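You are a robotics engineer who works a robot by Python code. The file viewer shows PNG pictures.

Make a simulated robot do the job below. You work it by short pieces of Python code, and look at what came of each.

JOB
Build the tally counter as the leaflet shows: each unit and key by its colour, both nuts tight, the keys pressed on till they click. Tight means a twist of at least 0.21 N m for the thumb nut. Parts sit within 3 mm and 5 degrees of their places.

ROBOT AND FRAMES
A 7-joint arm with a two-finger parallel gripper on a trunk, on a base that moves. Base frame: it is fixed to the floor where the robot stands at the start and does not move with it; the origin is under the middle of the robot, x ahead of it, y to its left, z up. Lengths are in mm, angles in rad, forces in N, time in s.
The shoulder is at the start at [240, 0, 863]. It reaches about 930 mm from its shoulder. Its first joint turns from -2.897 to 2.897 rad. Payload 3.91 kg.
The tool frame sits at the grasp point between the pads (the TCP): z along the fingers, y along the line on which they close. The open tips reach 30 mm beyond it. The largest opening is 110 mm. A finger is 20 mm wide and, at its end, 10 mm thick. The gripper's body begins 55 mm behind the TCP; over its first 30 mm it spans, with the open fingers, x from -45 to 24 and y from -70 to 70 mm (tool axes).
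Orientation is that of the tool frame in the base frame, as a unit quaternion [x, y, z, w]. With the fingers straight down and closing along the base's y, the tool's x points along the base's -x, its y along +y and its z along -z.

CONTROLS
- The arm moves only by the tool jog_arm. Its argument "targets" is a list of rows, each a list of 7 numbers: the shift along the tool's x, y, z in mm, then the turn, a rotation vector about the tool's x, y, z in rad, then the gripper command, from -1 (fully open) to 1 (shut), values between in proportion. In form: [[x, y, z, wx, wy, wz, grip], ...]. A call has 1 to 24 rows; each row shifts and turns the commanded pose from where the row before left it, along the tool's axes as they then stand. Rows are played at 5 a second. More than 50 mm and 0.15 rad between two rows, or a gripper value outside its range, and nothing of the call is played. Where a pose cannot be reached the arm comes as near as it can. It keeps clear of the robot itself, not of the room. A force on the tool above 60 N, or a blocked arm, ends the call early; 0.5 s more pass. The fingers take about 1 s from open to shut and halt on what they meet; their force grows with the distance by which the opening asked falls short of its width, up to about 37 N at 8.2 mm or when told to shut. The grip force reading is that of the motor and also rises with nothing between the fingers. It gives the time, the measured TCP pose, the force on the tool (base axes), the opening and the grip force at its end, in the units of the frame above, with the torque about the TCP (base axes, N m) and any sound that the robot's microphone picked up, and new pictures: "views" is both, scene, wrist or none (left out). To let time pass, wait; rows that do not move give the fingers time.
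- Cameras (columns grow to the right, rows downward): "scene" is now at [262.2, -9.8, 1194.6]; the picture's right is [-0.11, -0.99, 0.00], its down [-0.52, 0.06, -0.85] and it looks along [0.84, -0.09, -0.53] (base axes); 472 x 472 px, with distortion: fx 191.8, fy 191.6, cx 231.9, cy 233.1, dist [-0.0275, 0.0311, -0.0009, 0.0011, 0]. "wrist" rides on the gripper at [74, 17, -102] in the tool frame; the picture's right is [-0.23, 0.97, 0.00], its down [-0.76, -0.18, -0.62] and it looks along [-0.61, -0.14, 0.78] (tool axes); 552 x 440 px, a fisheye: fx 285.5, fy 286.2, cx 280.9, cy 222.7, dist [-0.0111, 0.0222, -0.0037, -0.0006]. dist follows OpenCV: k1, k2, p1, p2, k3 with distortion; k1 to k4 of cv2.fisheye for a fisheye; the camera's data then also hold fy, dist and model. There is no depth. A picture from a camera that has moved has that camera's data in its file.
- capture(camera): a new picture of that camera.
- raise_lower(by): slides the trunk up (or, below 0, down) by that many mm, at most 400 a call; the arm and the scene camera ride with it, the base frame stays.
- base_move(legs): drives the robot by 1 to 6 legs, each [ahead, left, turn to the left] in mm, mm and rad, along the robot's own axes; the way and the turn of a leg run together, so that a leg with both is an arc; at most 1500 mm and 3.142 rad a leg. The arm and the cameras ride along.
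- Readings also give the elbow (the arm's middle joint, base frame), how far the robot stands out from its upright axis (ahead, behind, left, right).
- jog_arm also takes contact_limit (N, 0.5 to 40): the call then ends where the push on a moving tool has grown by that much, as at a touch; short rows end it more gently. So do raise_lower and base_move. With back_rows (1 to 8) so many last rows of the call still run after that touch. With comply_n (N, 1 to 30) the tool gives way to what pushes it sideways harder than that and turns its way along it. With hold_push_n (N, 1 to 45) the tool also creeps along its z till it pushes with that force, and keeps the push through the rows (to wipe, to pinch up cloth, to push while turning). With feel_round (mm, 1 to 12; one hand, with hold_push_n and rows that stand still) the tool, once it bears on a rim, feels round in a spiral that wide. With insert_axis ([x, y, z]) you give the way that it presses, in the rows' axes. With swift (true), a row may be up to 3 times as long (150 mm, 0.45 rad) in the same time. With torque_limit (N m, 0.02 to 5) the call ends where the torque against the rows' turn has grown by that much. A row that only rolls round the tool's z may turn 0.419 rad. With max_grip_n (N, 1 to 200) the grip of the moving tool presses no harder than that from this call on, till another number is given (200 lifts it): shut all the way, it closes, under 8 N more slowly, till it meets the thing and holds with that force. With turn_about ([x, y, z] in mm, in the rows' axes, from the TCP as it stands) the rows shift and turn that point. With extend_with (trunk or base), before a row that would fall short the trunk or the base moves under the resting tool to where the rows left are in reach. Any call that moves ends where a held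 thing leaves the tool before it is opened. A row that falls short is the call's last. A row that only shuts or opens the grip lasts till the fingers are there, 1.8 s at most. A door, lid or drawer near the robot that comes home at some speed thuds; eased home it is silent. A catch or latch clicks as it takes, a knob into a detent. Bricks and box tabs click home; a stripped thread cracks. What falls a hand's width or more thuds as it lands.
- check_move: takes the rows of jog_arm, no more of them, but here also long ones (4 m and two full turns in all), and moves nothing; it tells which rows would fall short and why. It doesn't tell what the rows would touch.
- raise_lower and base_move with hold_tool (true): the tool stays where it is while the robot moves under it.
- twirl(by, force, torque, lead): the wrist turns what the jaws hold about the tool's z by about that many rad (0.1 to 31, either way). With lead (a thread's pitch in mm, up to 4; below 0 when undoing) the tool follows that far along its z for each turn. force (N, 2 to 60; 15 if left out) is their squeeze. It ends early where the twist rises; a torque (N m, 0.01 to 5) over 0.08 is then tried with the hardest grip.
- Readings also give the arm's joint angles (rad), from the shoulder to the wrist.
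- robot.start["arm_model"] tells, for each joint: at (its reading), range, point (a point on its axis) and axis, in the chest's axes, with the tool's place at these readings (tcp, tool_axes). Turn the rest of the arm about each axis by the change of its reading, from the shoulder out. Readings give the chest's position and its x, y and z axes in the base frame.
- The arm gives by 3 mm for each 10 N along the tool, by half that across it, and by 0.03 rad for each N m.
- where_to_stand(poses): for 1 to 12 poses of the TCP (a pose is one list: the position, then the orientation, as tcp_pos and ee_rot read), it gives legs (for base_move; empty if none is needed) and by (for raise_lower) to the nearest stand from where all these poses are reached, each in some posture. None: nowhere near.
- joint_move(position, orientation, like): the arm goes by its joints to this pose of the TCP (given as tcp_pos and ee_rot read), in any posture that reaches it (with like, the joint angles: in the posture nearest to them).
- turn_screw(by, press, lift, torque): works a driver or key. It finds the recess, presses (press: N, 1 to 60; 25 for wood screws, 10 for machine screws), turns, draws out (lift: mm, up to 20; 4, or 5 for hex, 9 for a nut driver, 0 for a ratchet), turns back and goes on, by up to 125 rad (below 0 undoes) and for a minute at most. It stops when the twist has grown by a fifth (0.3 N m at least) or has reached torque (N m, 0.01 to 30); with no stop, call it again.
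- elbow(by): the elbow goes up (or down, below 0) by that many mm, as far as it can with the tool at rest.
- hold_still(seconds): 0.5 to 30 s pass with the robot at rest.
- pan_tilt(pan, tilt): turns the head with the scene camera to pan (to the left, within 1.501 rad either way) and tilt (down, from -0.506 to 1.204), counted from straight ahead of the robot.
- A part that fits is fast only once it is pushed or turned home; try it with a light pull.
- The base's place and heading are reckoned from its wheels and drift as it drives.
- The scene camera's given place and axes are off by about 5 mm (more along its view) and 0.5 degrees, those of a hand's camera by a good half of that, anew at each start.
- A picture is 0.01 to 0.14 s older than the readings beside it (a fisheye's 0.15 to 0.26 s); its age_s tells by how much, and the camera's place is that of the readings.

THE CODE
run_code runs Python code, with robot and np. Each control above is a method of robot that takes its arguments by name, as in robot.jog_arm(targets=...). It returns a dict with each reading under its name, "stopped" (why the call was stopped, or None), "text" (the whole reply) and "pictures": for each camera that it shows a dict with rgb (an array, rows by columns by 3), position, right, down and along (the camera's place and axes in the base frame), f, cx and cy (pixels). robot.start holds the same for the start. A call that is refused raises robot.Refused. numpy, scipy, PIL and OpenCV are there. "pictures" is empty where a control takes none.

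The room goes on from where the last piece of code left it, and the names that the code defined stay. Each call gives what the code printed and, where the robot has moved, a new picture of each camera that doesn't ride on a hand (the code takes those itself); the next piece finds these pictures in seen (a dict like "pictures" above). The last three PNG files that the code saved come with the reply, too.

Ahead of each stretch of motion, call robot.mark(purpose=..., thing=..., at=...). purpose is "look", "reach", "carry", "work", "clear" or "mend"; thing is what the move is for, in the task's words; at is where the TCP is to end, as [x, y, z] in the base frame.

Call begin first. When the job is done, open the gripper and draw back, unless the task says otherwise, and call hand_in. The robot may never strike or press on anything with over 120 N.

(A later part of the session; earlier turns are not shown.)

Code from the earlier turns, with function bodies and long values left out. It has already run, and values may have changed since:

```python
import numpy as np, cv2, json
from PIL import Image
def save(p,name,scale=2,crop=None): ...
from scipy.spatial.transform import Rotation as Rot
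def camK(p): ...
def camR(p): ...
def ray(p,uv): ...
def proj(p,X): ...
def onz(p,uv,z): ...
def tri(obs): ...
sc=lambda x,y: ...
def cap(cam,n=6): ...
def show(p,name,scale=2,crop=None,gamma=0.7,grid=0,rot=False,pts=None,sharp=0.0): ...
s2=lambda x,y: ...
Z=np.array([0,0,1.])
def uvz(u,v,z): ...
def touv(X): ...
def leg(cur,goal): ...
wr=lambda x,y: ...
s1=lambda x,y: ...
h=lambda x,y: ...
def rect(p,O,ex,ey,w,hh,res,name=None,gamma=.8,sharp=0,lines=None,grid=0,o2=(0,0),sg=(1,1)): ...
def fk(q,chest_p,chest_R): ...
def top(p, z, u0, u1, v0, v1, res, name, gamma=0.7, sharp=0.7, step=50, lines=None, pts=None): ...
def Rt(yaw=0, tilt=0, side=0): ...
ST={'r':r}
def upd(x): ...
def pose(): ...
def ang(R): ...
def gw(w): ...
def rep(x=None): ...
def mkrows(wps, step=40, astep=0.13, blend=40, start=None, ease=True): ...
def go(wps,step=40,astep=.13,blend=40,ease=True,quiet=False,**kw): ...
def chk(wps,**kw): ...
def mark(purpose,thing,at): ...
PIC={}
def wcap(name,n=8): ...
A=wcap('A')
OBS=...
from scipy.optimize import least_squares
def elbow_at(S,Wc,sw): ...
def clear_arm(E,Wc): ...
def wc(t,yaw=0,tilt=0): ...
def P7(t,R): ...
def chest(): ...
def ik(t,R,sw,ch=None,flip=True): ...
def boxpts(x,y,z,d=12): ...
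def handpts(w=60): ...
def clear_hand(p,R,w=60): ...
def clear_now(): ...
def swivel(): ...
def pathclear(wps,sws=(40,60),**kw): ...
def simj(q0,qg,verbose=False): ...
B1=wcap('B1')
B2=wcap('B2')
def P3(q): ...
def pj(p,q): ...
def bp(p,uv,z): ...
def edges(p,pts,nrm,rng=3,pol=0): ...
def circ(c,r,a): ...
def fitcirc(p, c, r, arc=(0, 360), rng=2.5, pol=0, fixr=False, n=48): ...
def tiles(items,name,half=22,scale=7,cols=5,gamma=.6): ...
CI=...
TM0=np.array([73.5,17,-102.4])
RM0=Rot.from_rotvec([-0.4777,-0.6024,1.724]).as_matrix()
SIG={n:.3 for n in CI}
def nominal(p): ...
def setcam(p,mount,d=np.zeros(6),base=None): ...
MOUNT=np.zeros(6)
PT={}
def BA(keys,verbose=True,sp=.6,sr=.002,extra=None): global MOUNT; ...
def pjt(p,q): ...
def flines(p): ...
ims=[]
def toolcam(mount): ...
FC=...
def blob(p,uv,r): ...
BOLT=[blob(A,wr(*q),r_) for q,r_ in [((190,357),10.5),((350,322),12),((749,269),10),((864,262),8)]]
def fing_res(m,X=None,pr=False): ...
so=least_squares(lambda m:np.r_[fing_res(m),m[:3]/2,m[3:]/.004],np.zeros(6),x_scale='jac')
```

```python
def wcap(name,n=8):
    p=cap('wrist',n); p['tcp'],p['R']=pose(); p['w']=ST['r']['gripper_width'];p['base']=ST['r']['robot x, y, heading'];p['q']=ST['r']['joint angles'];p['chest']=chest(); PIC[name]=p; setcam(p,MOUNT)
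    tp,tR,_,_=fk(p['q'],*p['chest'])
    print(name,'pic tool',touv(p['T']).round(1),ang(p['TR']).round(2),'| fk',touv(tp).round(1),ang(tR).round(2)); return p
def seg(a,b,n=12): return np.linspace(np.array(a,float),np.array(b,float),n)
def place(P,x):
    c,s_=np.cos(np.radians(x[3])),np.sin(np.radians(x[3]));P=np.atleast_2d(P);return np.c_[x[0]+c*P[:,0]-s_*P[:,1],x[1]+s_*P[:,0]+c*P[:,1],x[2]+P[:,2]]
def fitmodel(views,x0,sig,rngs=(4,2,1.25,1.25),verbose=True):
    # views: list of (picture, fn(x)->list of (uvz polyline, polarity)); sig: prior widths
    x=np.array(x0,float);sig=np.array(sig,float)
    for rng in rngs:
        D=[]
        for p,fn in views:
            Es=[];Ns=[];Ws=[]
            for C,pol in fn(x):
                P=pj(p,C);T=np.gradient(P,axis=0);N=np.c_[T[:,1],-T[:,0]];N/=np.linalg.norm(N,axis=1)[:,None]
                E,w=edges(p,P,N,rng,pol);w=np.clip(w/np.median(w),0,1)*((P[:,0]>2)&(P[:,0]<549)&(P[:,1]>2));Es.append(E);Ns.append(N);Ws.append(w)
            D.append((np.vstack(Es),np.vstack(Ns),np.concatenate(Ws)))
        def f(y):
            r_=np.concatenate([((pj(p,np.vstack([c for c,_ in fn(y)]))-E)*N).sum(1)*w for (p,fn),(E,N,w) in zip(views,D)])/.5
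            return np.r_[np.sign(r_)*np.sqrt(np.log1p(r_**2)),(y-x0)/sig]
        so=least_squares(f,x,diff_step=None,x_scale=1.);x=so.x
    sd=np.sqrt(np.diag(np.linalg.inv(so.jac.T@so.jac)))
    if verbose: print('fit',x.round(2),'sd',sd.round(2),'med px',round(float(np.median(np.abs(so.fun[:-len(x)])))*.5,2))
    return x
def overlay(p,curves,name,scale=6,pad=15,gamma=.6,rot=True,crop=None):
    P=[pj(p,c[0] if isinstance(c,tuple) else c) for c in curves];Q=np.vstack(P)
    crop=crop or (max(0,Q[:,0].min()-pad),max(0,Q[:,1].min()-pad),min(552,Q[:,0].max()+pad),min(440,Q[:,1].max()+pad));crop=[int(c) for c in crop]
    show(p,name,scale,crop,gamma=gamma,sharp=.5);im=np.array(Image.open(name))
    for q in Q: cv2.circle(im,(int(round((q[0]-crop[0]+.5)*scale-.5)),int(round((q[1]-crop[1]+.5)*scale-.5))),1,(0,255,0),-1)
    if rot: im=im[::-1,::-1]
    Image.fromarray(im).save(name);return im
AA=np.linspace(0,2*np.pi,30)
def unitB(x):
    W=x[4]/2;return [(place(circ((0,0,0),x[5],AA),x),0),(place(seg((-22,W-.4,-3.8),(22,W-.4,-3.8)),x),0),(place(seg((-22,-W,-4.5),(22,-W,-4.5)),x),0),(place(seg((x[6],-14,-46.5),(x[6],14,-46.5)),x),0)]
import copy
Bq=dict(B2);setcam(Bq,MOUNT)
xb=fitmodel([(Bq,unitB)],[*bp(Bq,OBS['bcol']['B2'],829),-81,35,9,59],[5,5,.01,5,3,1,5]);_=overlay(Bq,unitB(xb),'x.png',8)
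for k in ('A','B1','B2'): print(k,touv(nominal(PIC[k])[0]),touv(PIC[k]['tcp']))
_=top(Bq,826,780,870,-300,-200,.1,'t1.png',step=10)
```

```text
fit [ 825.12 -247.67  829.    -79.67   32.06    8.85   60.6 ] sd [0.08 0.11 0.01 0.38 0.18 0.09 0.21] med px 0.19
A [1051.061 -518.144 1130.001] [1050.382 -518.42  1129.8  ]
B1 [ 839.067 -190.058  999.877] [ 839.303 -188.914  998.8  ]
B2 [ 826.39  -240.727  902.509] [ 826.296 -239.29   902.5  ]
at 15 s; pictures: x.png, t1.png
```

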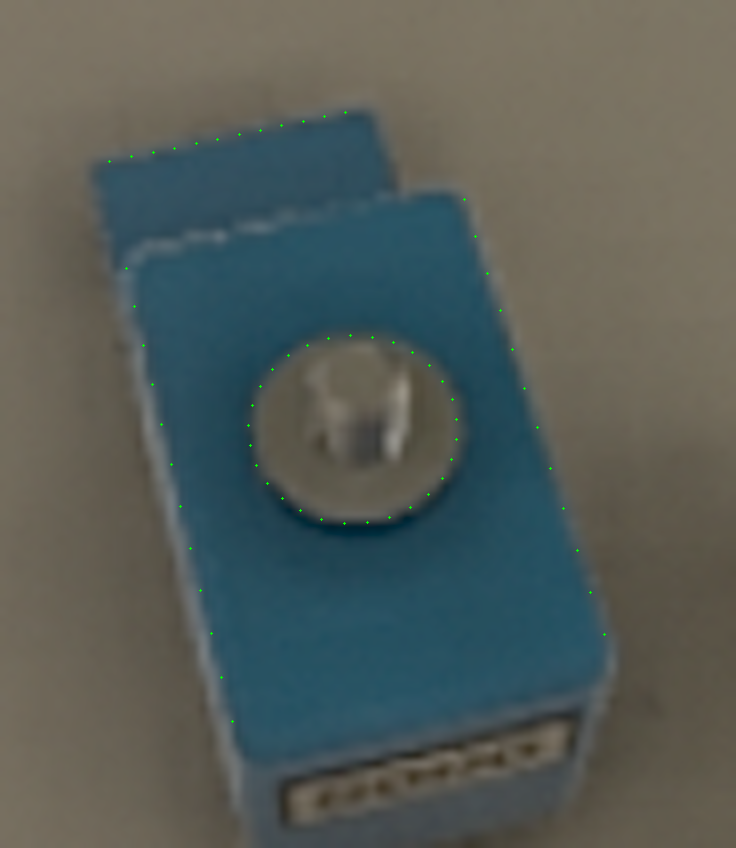

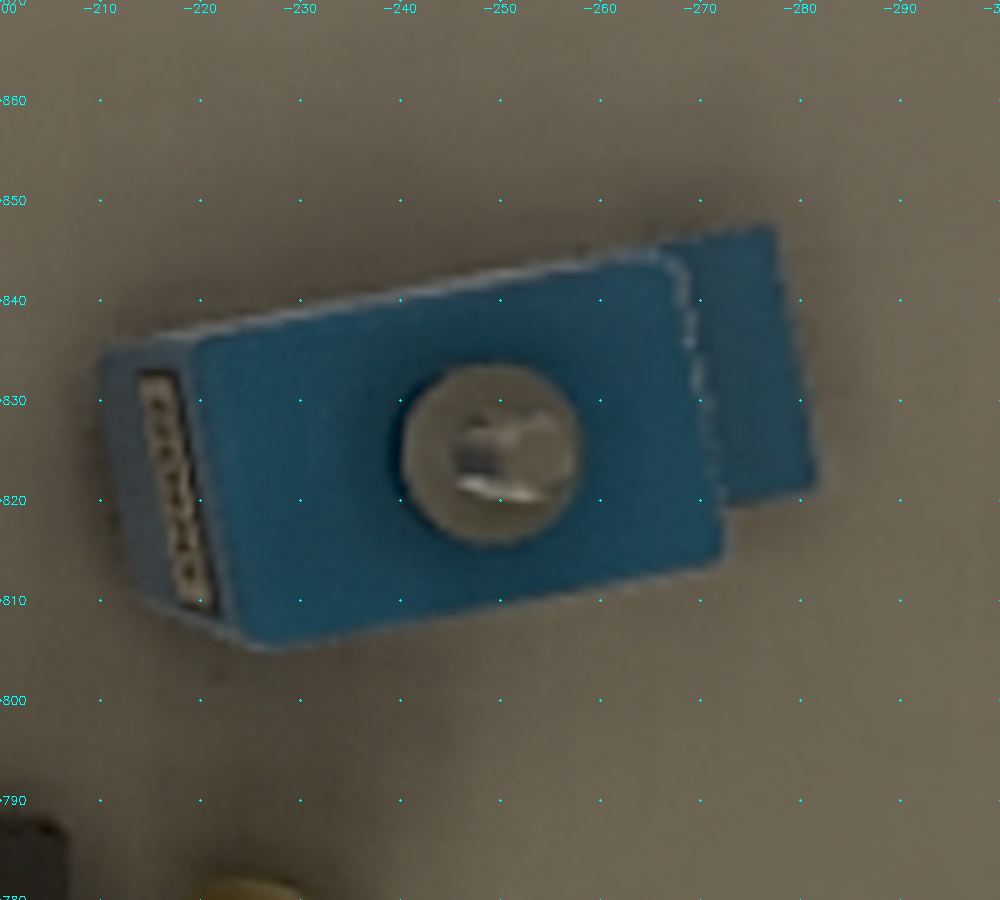

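```python
def upd(x):
    if 'tcp_pos' in x:
        ST['r']=x;p=robot.capture(camera='wrist')['pictures']['wrist'];ST['pose']=nominal(p)
    return x
def pose(): return ST['pose'][0].copy(),ST['pose'][1].copy()
_=upd(ST['r'])
def grip(w,n=1,**kw):
    g=1. if w<=0 else gw(w);x=upd(robot.jog_arm(targets=[[0,0,0,0,0,0,g]]*n,**kw));ST['g']=g;rep(x);return x
x=go([((825.2,-247.5,870),Rt(-80),56),((825.2,-247.5,837),Rt(-80),50)],step=22,blend=15)
print(touv(x['tcp_pos']))
B3=wcap('B3');show(B3,'w.png',2,gamma=.7,rot=True,sharp=.5)
c,rr,e,_=fitcirc(B3,(825.2,-247,829.5),8.9,rng=4,arc=(50,310));print(c,rr,e)
```

```text
t 16.2 uvz [ 825.  -245.3  835.2] ang [-79.8  -0.3   0.1] w 51.5 gf 0.2 F [-0.4 -0.5  0.1] T [0.01 0.02 0.01] stop None
   q [-1.063, 1.707, 1.988, 2.433, -1.333, -1.203, 0.023] elbow [ 724.   70. 1178.] sh [ 528. -229. 1144.]
   > joints allow a turn about the tool's z of: [2.967, -3.142]
[ 824.477 -245.134  835.4  ]
B3 pic tool [ 825.  -245.3  835.2] [-79.77  -0.28   0.09] | fk [ 825.9 -245.3  834.5] [-79.82  -0.29   0.17]
[ 826.983 -245.897  829.5  ] 8.309159627979707 0.27134309216391705
at 16 s; pictures: scene, w.png
```

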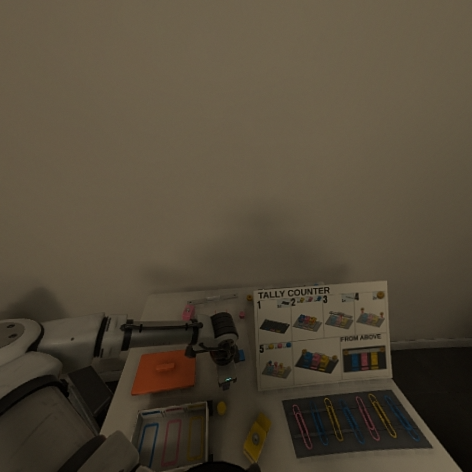

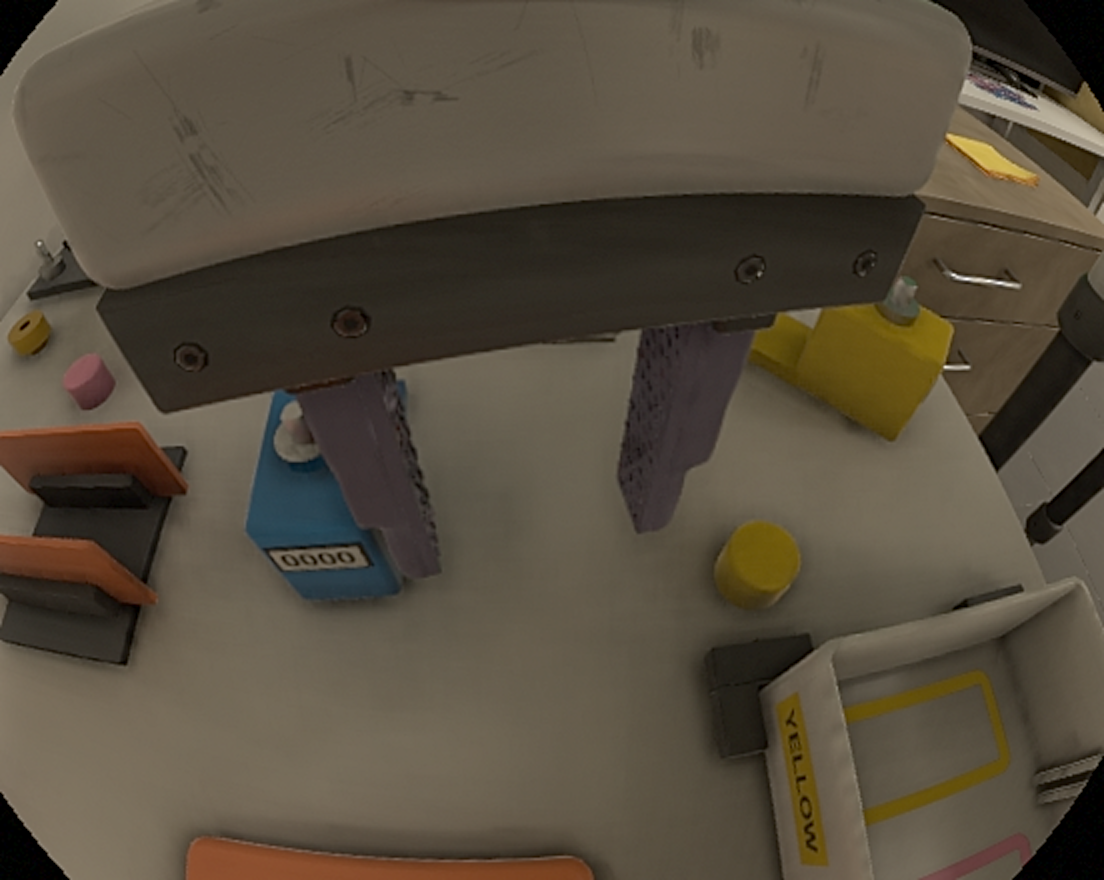

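```python
B3b=wcap('B3b');print(np.abs(B3b['rgb'].astype(int)-B3['rgb']).max())
c,rr,e,_=fitcirc(B3,bp(B3,wr(300,440),829.5),8.9,rng=3,arc=(70,230));print(c,rr,e)
_=top(B3,826,840,940,-320,-200,.12,'t1.png',step=10);_=top(B3,776,840,990,-360,-200,.16,'t2.png',step=10)
SB=cap('scene');show(SB,'s.png',6,(150,290,330,472),gamma=.55,sharp=.7)
```

```text
B3b pic tool [ 825.  -245.3  835.2] [-79.77  -0.28   0.09] | fk [ 825.9 -245.3  834.5] [-79.82  -0.29   0.17]
2
[ 883.452 -259.087  829.5  ] 8.912938167570431 0.022903651685407908
at 16 s; pictures: t1.png, t2.png, s.png
```

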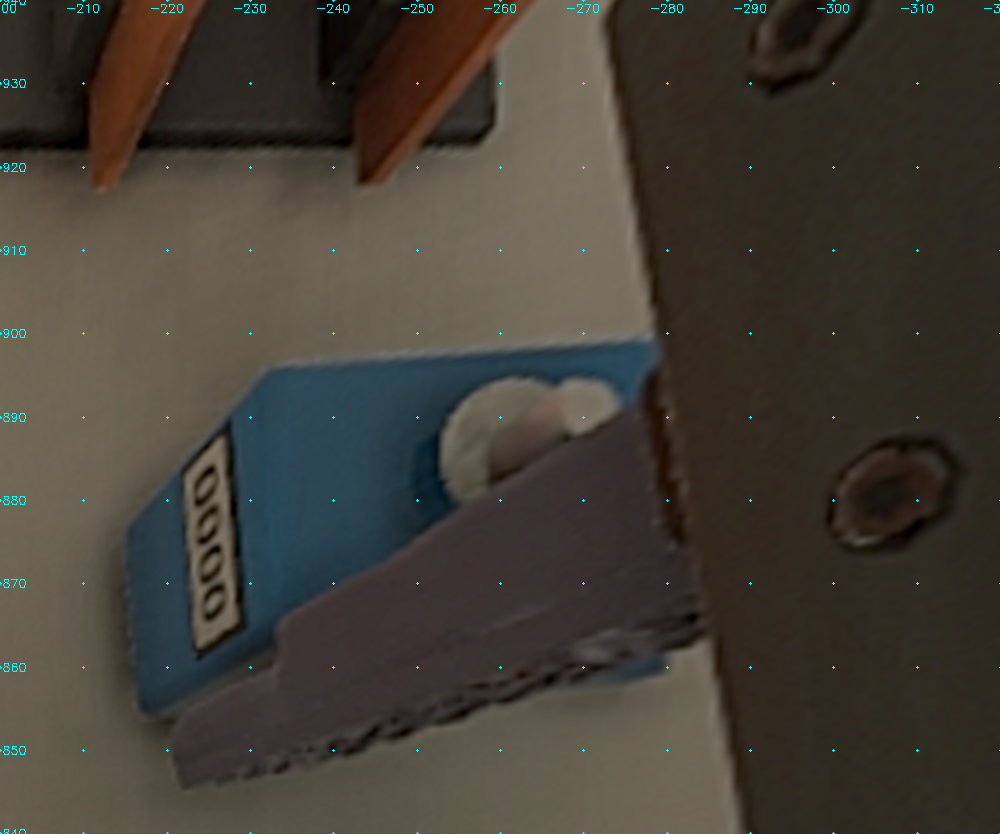

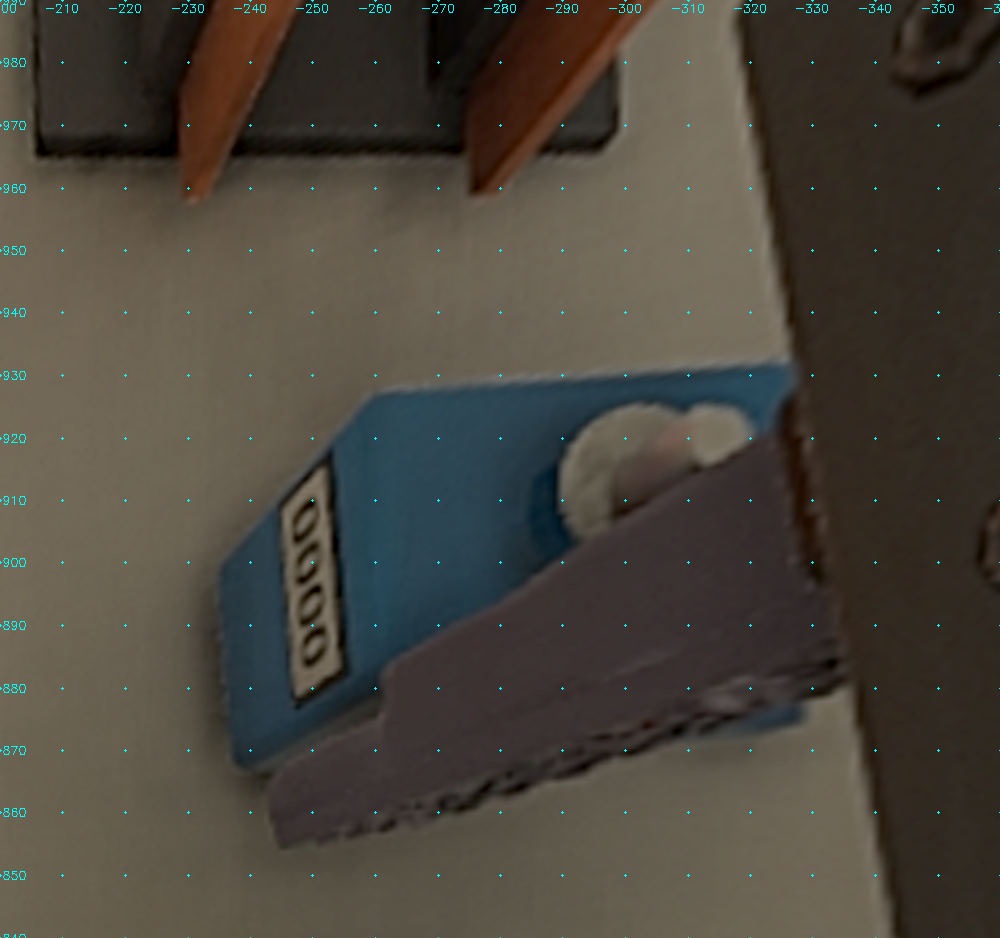

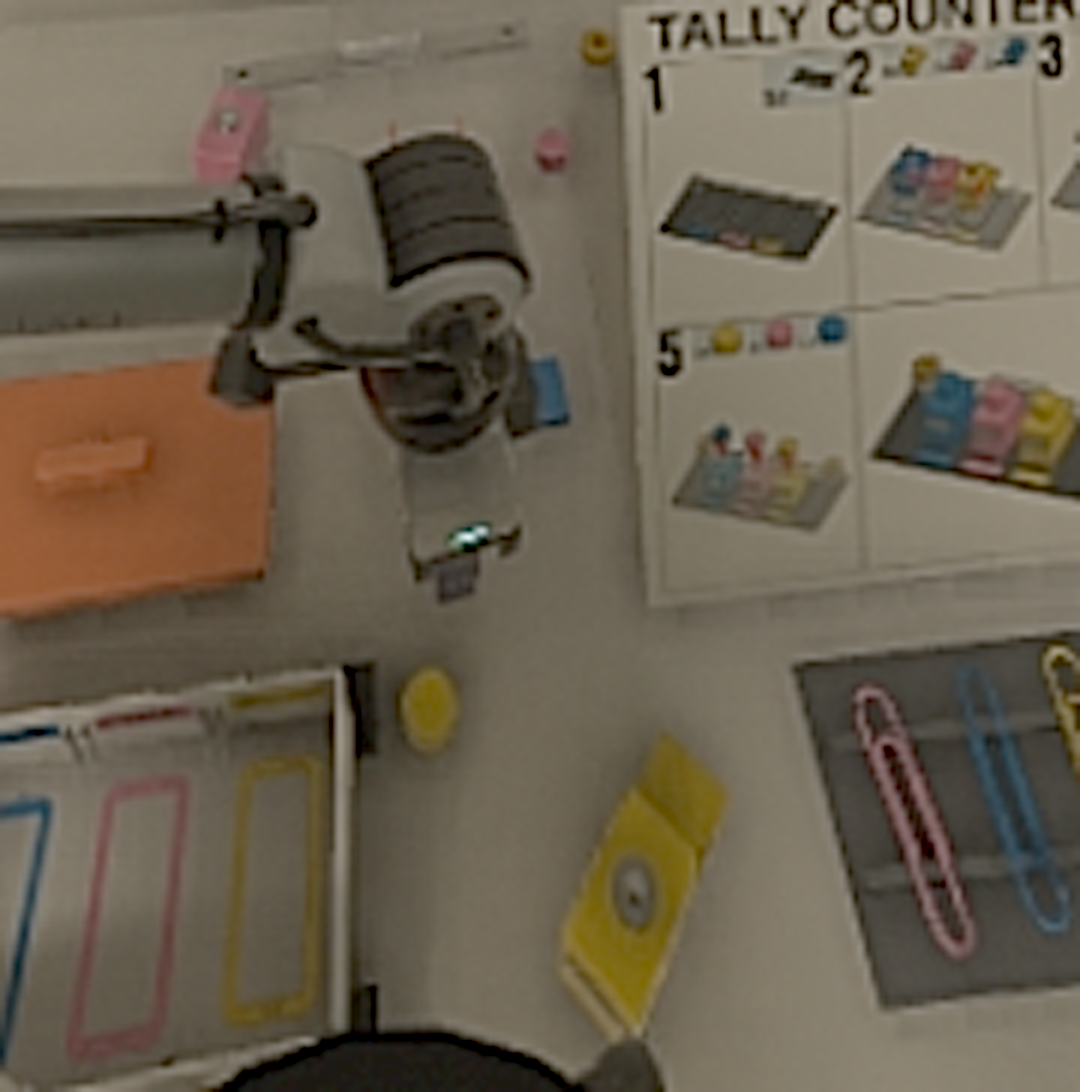

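```python
wp=[((823,-245.5,892),Rt(-82),56),((883.3,-257,892),Rt(-86),60),((883.3,-257,872),Rt(-86),60)]
pathclear(wp+[((883.3,-257,837),Rt(-86))],sws=(60,75))
mark('mend','blue unit',(883.3,-257,837))
x=go(wp,step=25,blend=14)
B4=wcap('B4');show(B4,'w.png',2,gamma=.7,rot=True,sharp=.5)
c,rr,e,_=fitcirc(B4,(883.5,-259,829.5),8.9,rng=4,arc=(50,310));print(c,rr,e)
def unitC(x):
    W=x[4]/2;return [(place(circ((0,0,0),x[5],np.linspace(.9,2*np.pi-.9,30)),x),0),(place(seg((-22,W,-4.5),(18,W,-4.5)),x),0),(place(seg((-22,-W,-4.5),(18,-W,-4.5)),x),0)]
xb=fitmodel([(B4,unitC)],[*c,-86,32.5,8.9],[5,5,.01,5,3,1]);_=overlay(B4,unitC(xb),'x.png',7,pad=25)
```

```text
rows 6 hand min (leaf,wall,table) [ 34. 254.  42.] arm {60: 40, 75: 40} d range 307 371
t 18.0 uvz [ 884.3 -255.9  871.5] ang [-86.2   0.2  -0.1] w 59.4 gf 0.0 F [-0.  -0.2  0.2] T [-0.03 -0.   -0.02] stop None
   q [-0.995, 1.751, 1.864, 2.281, -1.518, -1.23, 0.251] elbow [ 744.   55. 1199.] sh [ 528. -229. 1143.]
   > joints allow a turn about the tool's z of: [2.618, -3.316]
B4 pic tool [ 884.3 -255.9  871.5] [-86.22   0.16  -0.11] | fk [ 885.2 -256.   871.4] [-86.1    0.1    0.04]
[ 885.833 -258.503  829.5  ] 8.986622641593554 0.028432899068185087
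fit [ 885.93 -258.46  829.5   -85.78   31.72    8.96] sd [0.05 0.13 0.01 0.32 0.14 0.08] med px 0.12
at 18 s; pictures: scene, w.png, x.png
```

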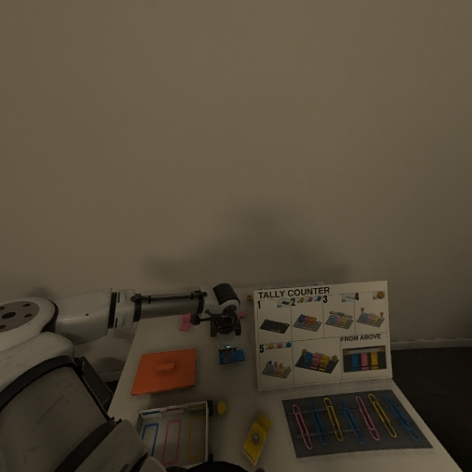

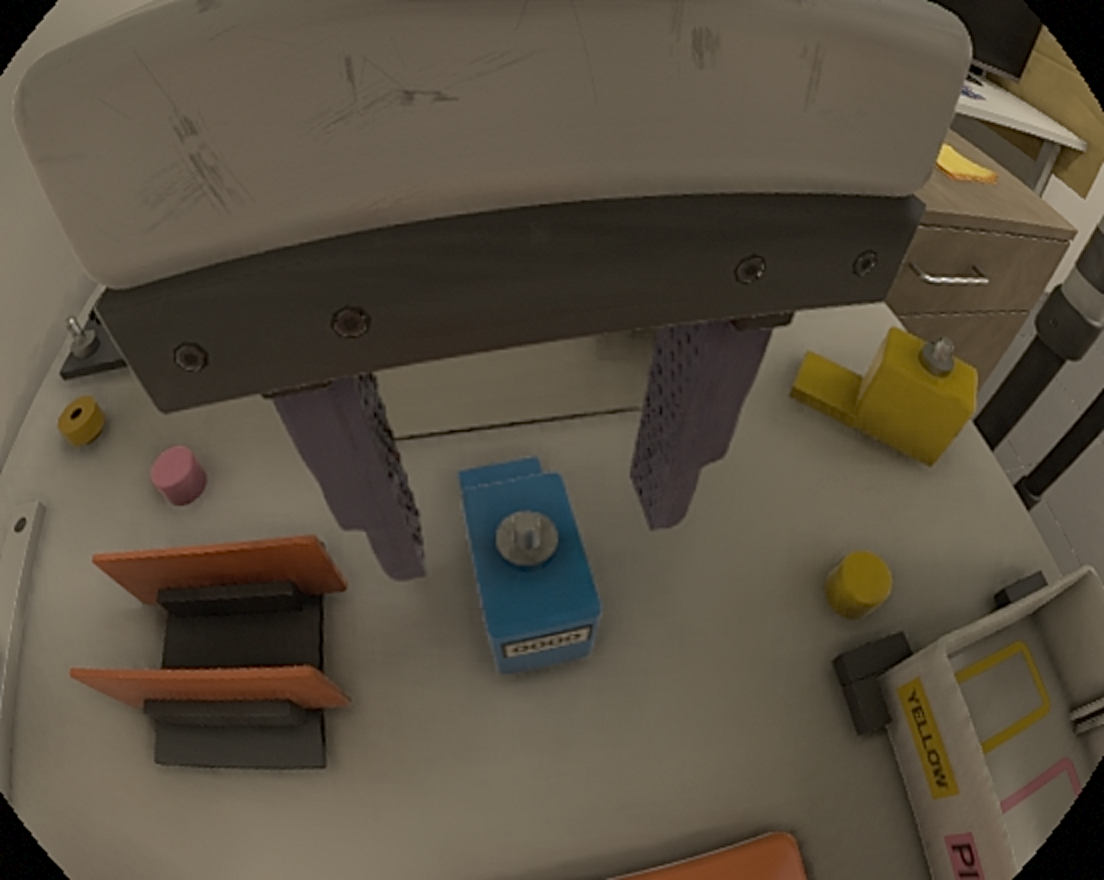

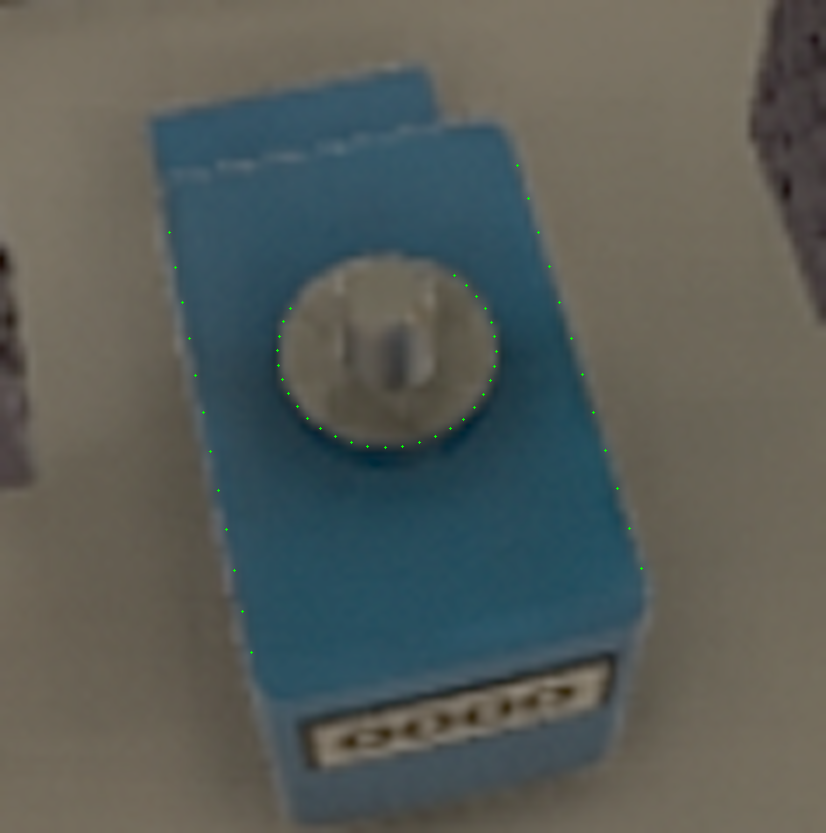

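```python
mark('reach','blue unit',(885.8,-257.5,837))
x=go([((885.8,-257.5,837),Rt(-85.8),48)],step=20)
B5=wcap('B5');c,rr,e,_=fitcirc(B5,(885.8,-258.5,829.5),8.9,rng=5,arc=(50,310));print(c,rr,e)
if e<.12 and abs(rr-9)<.4:
    x=grip(0);B6=wcap('B6');show(B6,'w.png',2,gamma=.7,rot=True,sharp=.5)
    c,rr,e,_=fitcirc(B6,c,8.9,rng=5,arc=(50,310));print(c,rr,e,B6['TR'].T@(uvz(*c)-B6['T']))
    show(B6,'x.png',7,(225,130,345,275),gamma=.6,grid=10,sharp=.5)
else: show(B5,'w.png',2,gamma=.7,rot=True,sharp=.5)
```

```text
t 19.0 uvz [ 885.5 -259.   836.8] ang [-85.7  -0.4   0. ] w 48.8 gf 0.0 F [ 0.3 -0.1 -0.1] T [-0.03  0.03 -0.03] stop None
   q [-0.96, 1.695, 1.943, 2.253, -1.428, -1.211, 0.213] elbow [ 757.   48. 1177.] sh [ 528. -229. 1143.]
   > joints allow a turn about the tool's z of: [2.793, -3.316]
B5 pic tool [ 885.5 -259.   836.8] [-85.67  -0.36   0.02] | fk [ 885.3 -258.6  836.6] [-85.53  -0.38   0.  ]
[ 885.494 -259.805  829.5  ] 8.949340013191254 0.03321422336915274
t 20.2 uvz [ 885.4 -259.1  836.9] ang [-85.7  -0.4   0. ] w 32.9 gf 37.1 F [-0.1 -0.1  0.1] T [ 0.    0.02 -0.01] stop None
   q [-0.96, 1.695, 1.943, 2.253, -1.428, -1.213, 0.215] elbow [ 757.   48. 1177.] sh [ 528. -229. 1143.]
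   > mean force: [0.21, -0.08, 0.09]
   > joints allow a turn about the tool's z of: [2.793, -3.316]
B6 pic tool [ 885.4 -259.1  836.9] [-85.68  -0.36   0.01] | fk [ 885.2 -258.3  836.6] [-85.64  -0.49  -0.02]
[ 885.296 -259.845  829.5  ] 9.035493543694725 0.03563018023967235 [-0.776 -0.122  7.438]
at 20 s; pictures: scene, w.png, x.png
```

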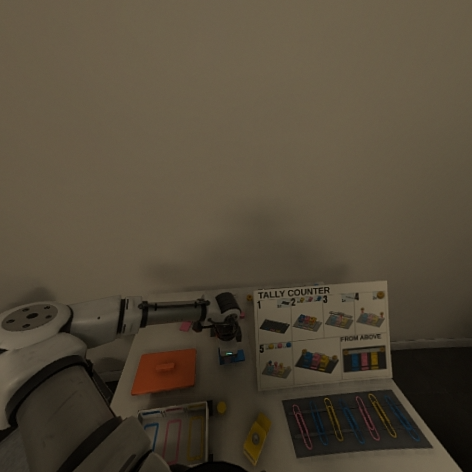

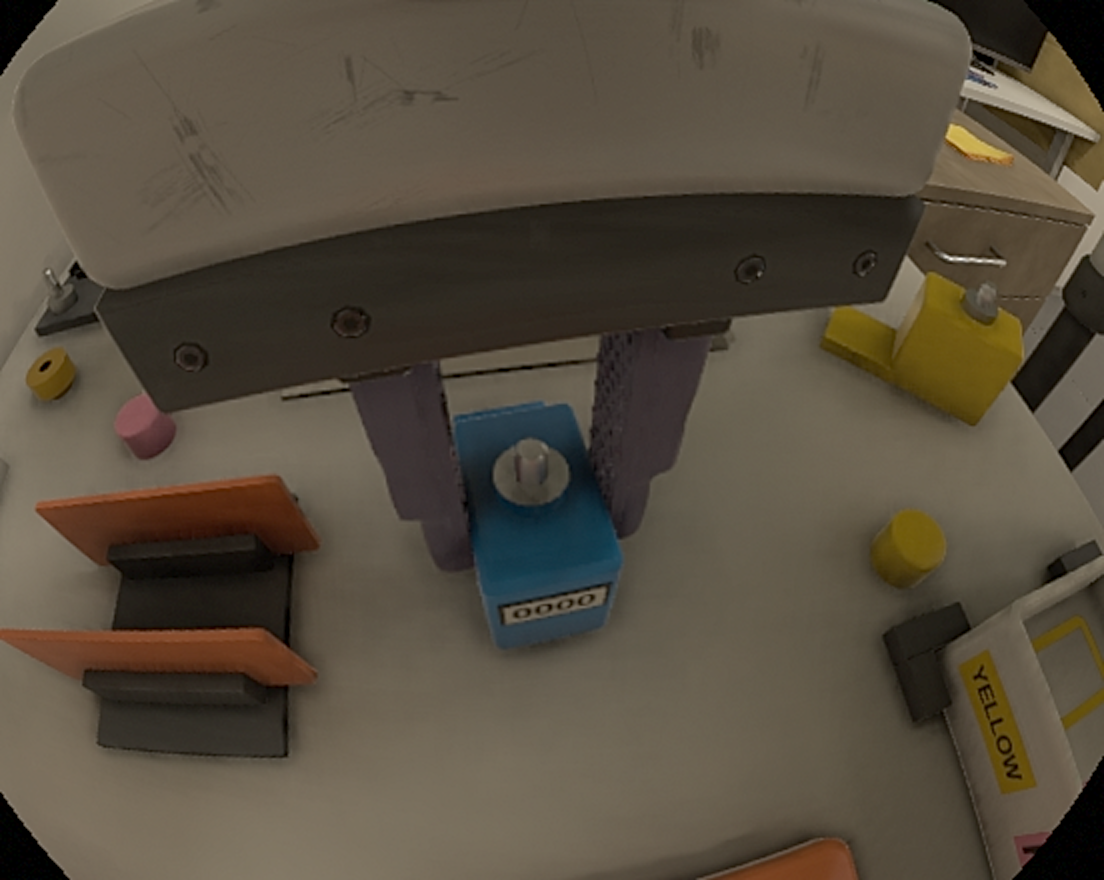

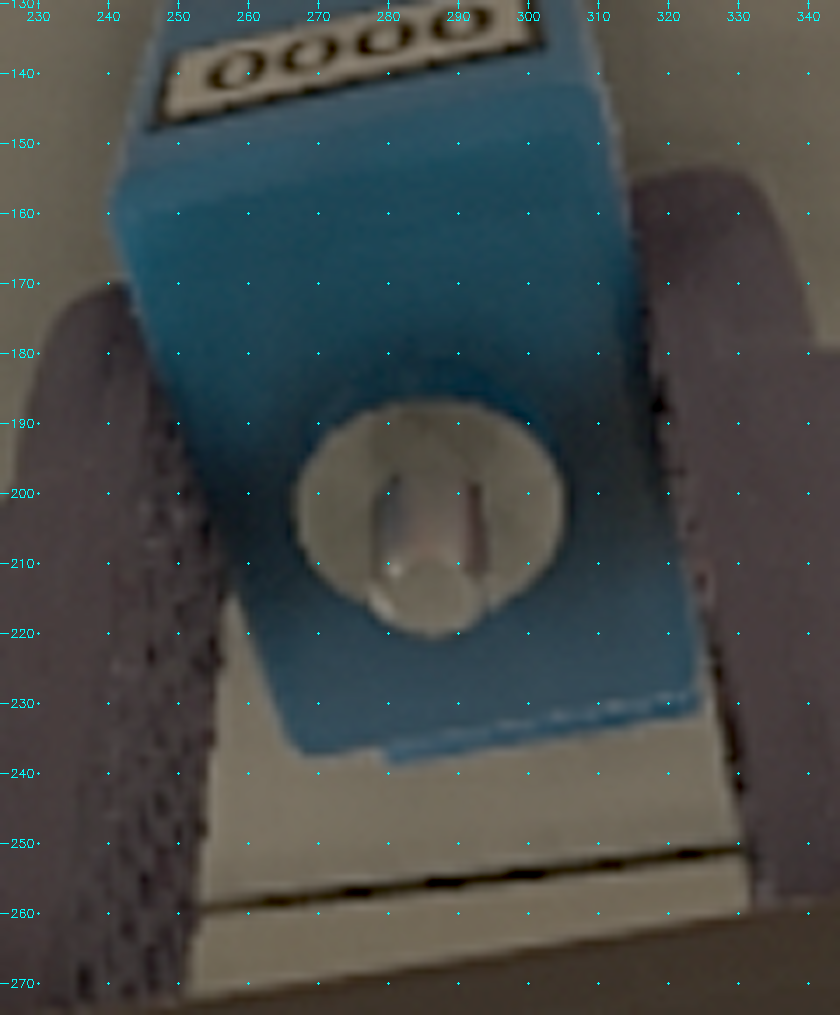

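```python
def intool(p,q): return p['TR'].T@(uvz(*q)-p['T'])
for q,z in [(wr(505,648),776),(wr(600,630),776),((281,239),783),((324,231.7),783)]: print(intool(B6,bp(B6,q,z)))
for z in (836,837,838,839): c,rr,e,_=fitcirc(B6,bp(B6,(286.3,215),z),3,rng=1.5,arc=(-50,50),fixr=True);print(z,intool(B6,c),rr)
wp=[((886,-255,915),Rt(-85)),((960,-225,915),Rt(-55)),((1100,-240,905),Rt(-10)),((1110,-370,895),Rt(0))]
pathclear(wp,sws=(50,75,90));chk(wp)
mark('carry','blue unit',(1100,-490,845))
x=go(wp);print(clear_now())
C1=wcap('C1');show(C1,'w.png',2,gamma=.7,rot=True,sharp=.5)
```

```text
[22.829 13.816 61.088]
[ 23.636 -14.986  61.087]
[-62.78  -16.222  53.551]
[-62.975  15.807  53.557]
836 [-3.079 -0.401  0.924] 3
837 [-2.31  -0.26  -0.072] 3
838 [-1.542 -0.119 -1.067] 3
839 [-0.773  0.022 -2.062] 3
rows 17 hand min (leaf,wall,table) [33. 40. 63.] arm {50: 43, 75: 43, 90: 43} d range 363 601
17 every row is in reach
t 24.2 uvz [1111.1 -368.8  897.2] ang [ 0.   0.3 -0.1] w 32.9 gf 37.3 F [ 0.7  0.2 -0.1] T [0.03 0.02 0.02] stop None
   q [-0.41, 1.695, 1.834, 1.381, -1.744, -1.335, -0.918] elbow [ 865. -113. 1178.] sh [ 528. -230. 1144.]
   > joints allow a turn about the tool's z of: [3.84, -2.094]
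('hand(leaf,wall,table)', (np.float64(62.0), np.float64(40.0), np.float64(102.0)), 'arm', np.float64(82.0), 'sw', np.float64(74.0))
C1 pic tool [1111.1 -368.8  897.2] [ 0.02  0.31 -0.06] | fk [1110.3 -370.8  897.2] [ 0.01  0.24 -0.07]
at 24 s; pictures: scene, w.png
```

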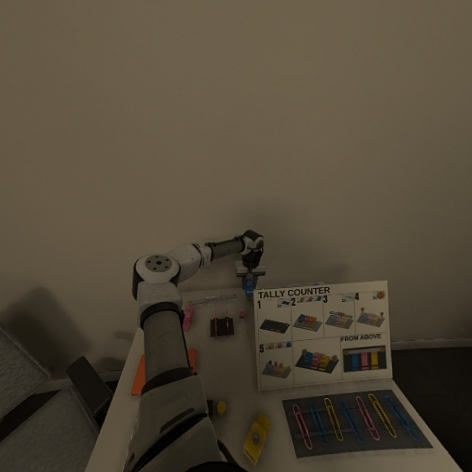

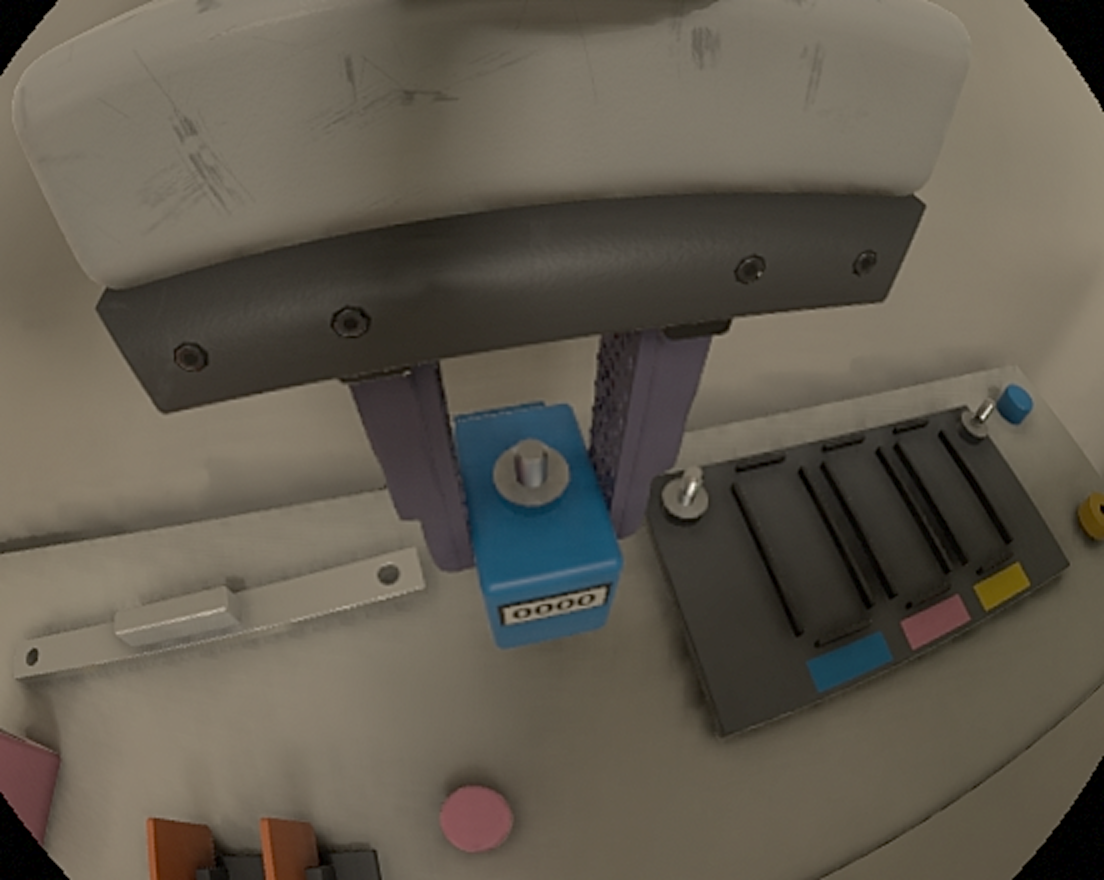

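```python
show(C1,'c1.png',6,(10,60,240,260),gamma=.55,grid=10,sharp=.5)
_=top(C1,785,1035,1185,-675,-415,.18,'t1.png',step=10,gamma=.55);_=top(A,785,1035,1185,-675,-415,.18,'t2.png',step=10,gamma=.55)
```

```text
at 24 s; pictures: c1.png, t1.png, t2.png
```

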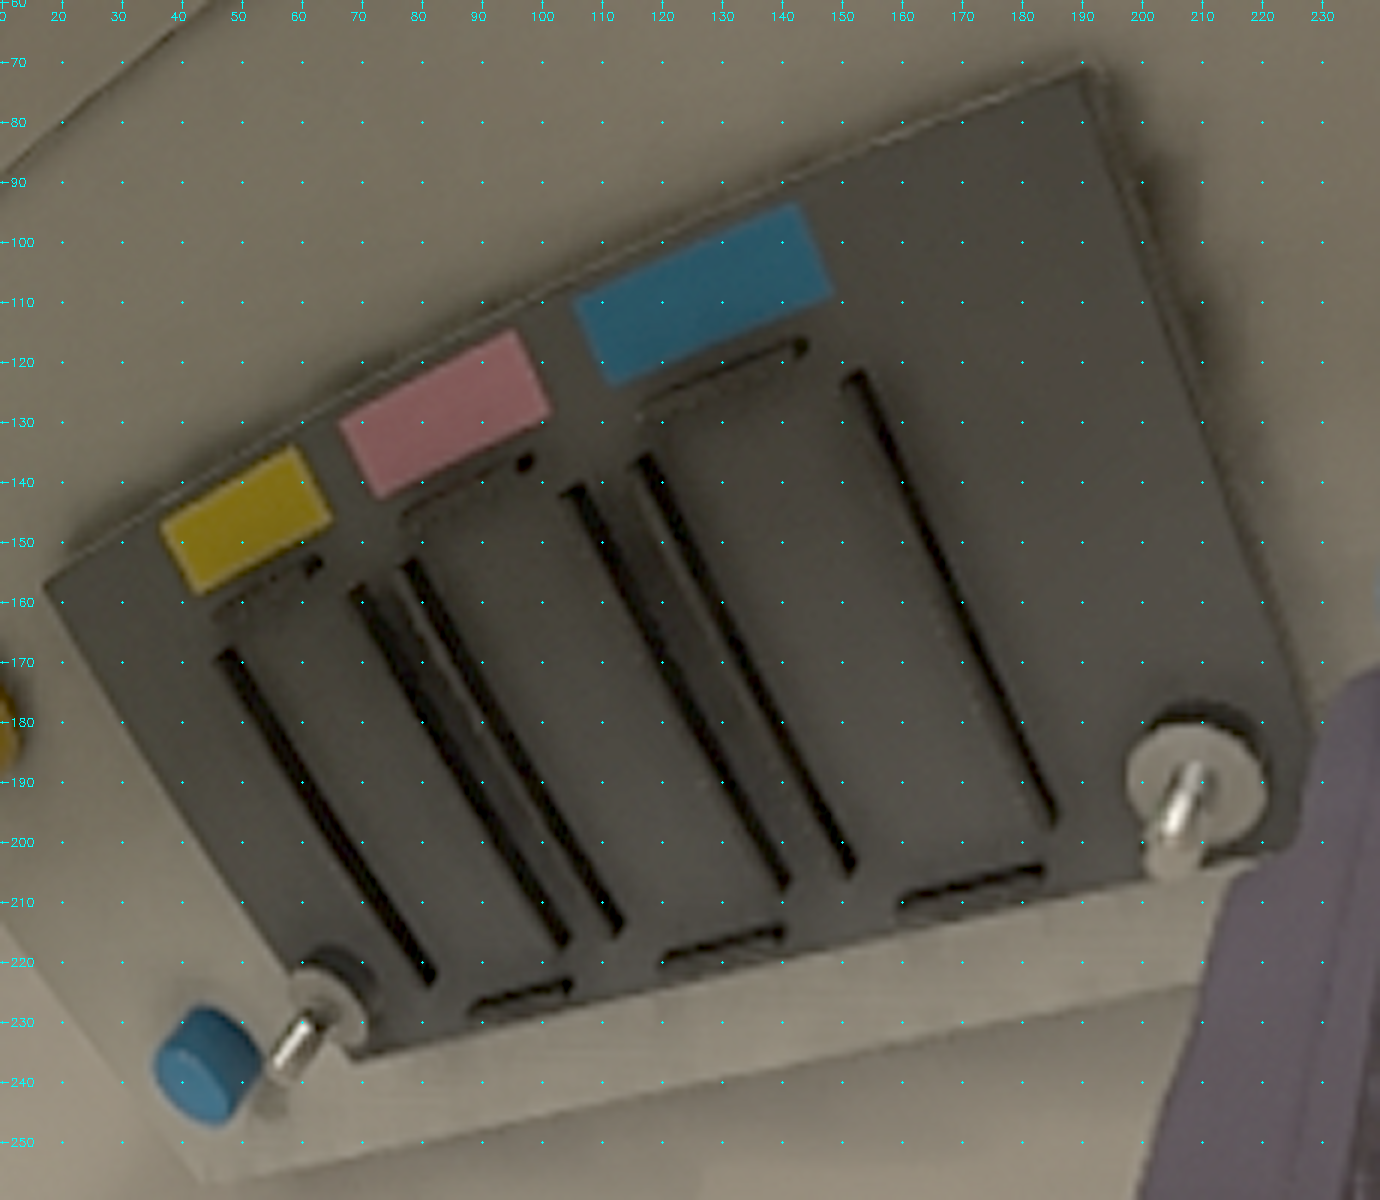

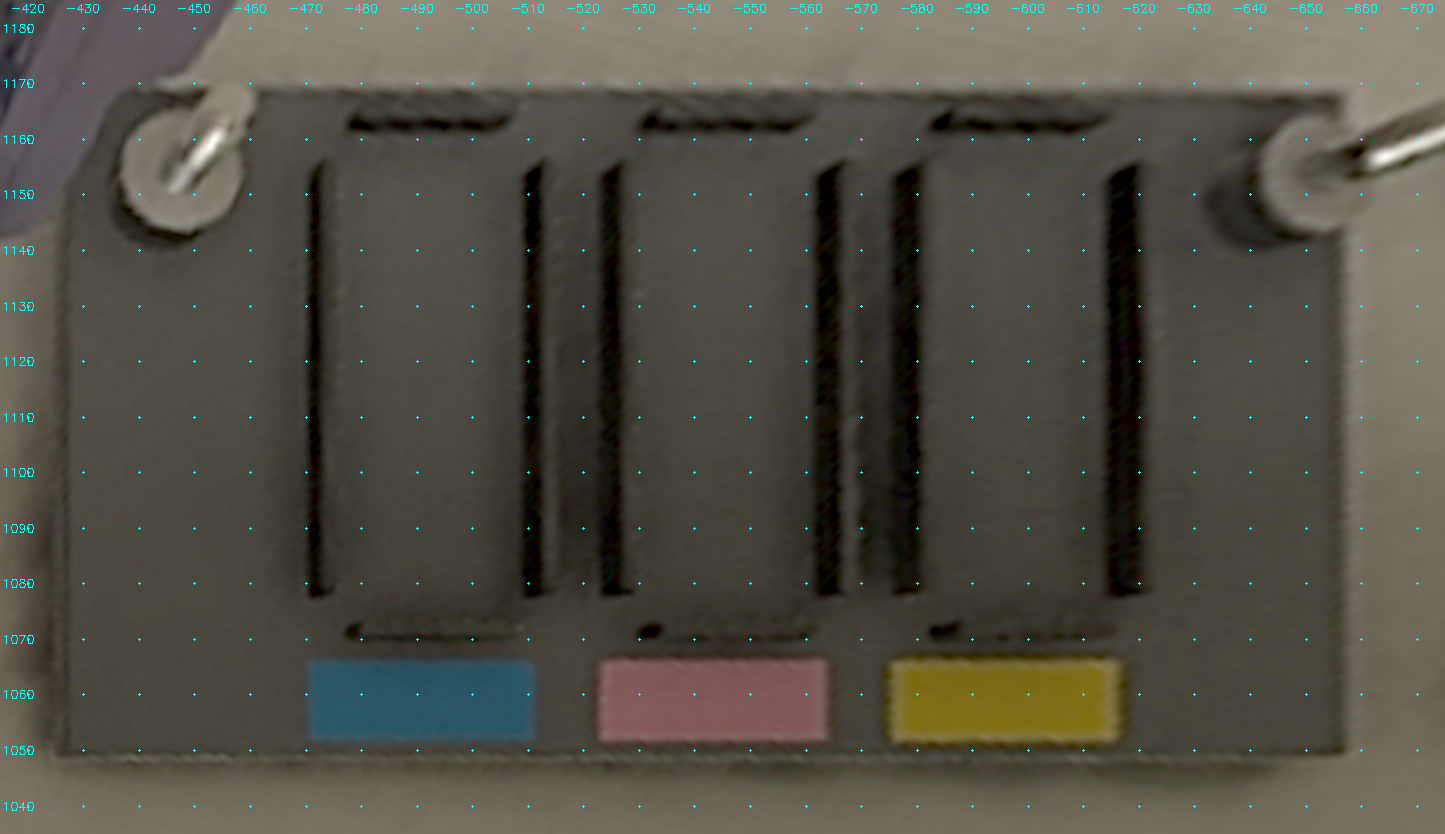

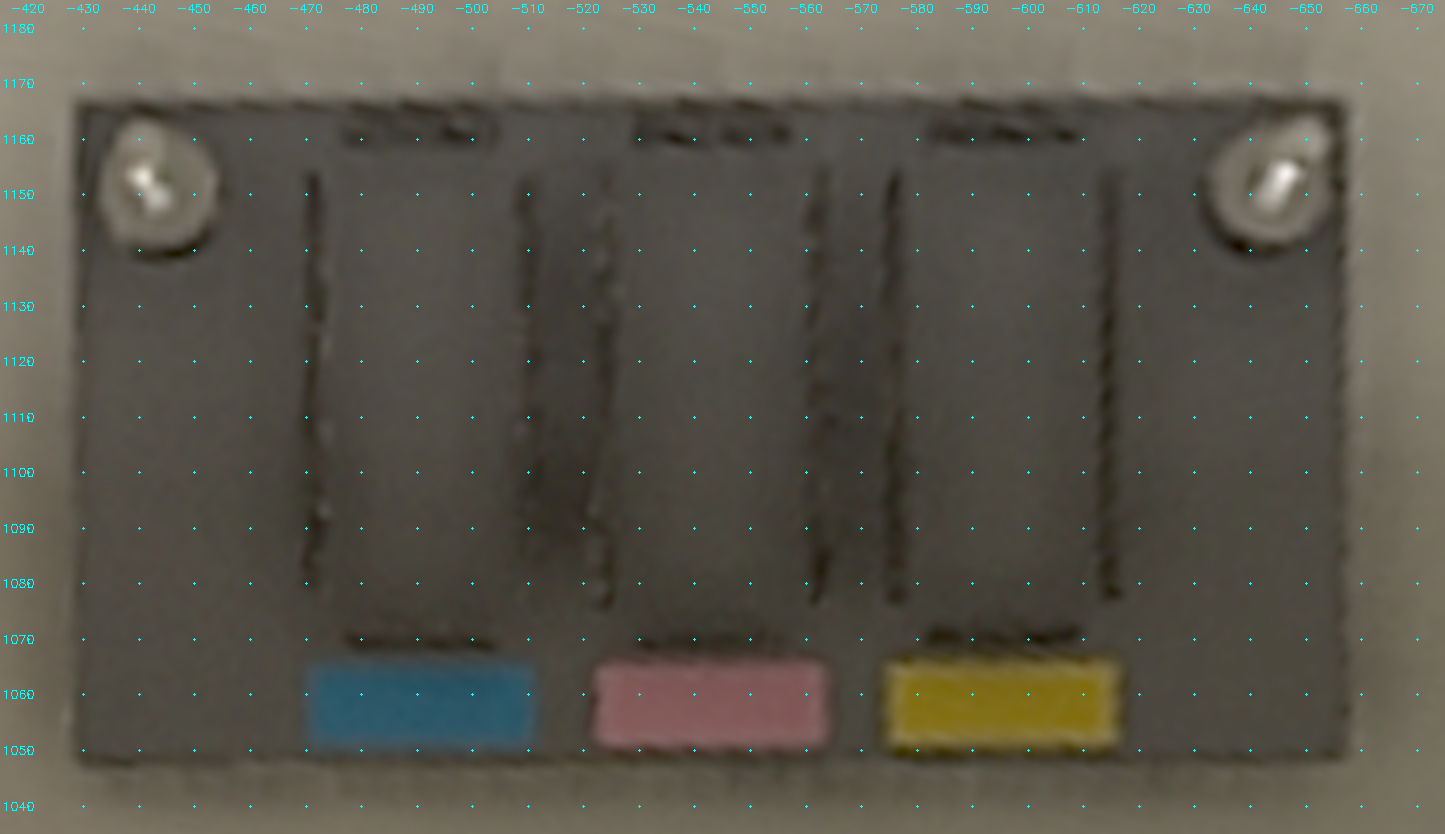

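```python
def lab(v0,hw,hl):
    return [seg((hl,v0-hw+2,0),(hl,v0+hw-2,0),10),seg((-hl,v0-hw+2,0),(-hl,v0+hw-2,0),10),seg((-hl+2,v0+hw,0),(hl-2,v0+hw,0),6),seg((-hl+2,v0-hw,0),(hl-2,v0-hw,0),6)]
def platefull(x):
    pit,hw,hl,bu,bv,bz,br=x[4:11];C=lab(pit,hw,hl)+lab(0,hw,hl)+lab(-pit,hw,hl)
    C+=[circ((bu,bv,bz),br,np.radians(np.linspace(50,270,20))),circ((bu,-bv,bz),br,np.radians(np.linspace(10,210,20)))]
    return [(place(c,x),0) for c in C]
xp=fitmodel([(C1,platefull),(A,platefull)],[1058.6,-543.5,785,0,52.5,20.5,7.3,90,99,8,10.3],[3,3,3,2,1,1,1,3,3,3,1],rngs=(2.5,2,1.25,1.25))
xq=fitmodel([(C1,platefull)],xp,[3,3,.1,2,1,1,1,3,3,3,1],rngs=(2,1.25,1.25));_=overlay(C1,platefull(xq),'x.png',6)
x=upd(robot.elbow(by=95));rep(x);print(clear_now())
```

```text
fit [1058.84 -542.98  785.29   -0.1    52.35   20.4     7.35   90.83   98.86    7.27   10.25] sd [0.07 0.14 0.21 0.06 0.11 0.08 0.06 0.21 0.15 0.28 0.14] med px 0.13
fit [1058.94 -543.02  785.29   -0.06   52.42   20.41    7.29   91.03   98.97    7.32   10.27] sd [0.07 0.14 0.1  0.07 0.13 0.1  0.06 0.22 0.17 0.29 0.15] med px 0.05
t 25.5 uvz [1111.  -369.   897.5] ang [-0.   0.3 -0.1] w 32.9 gf 36.6 F [-0.1 -0.4 -0.5] T [0.   0.02 0.02] stop None
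   q [-0.223, 2.014, 2.339, 1.381, -2.262, -1.002, -0.75] elbow [ 860. -174. 1276.] sh [ 528. -230. 1144.]
('hand(leaf,wall,table)', (np.float64(62.0), np.float64(40.0), np.float64(102.0)), 'arm', np.float64(98.0), 'sw', np.float64(41.0))
at 26 s; pictures: scene, x.png
```

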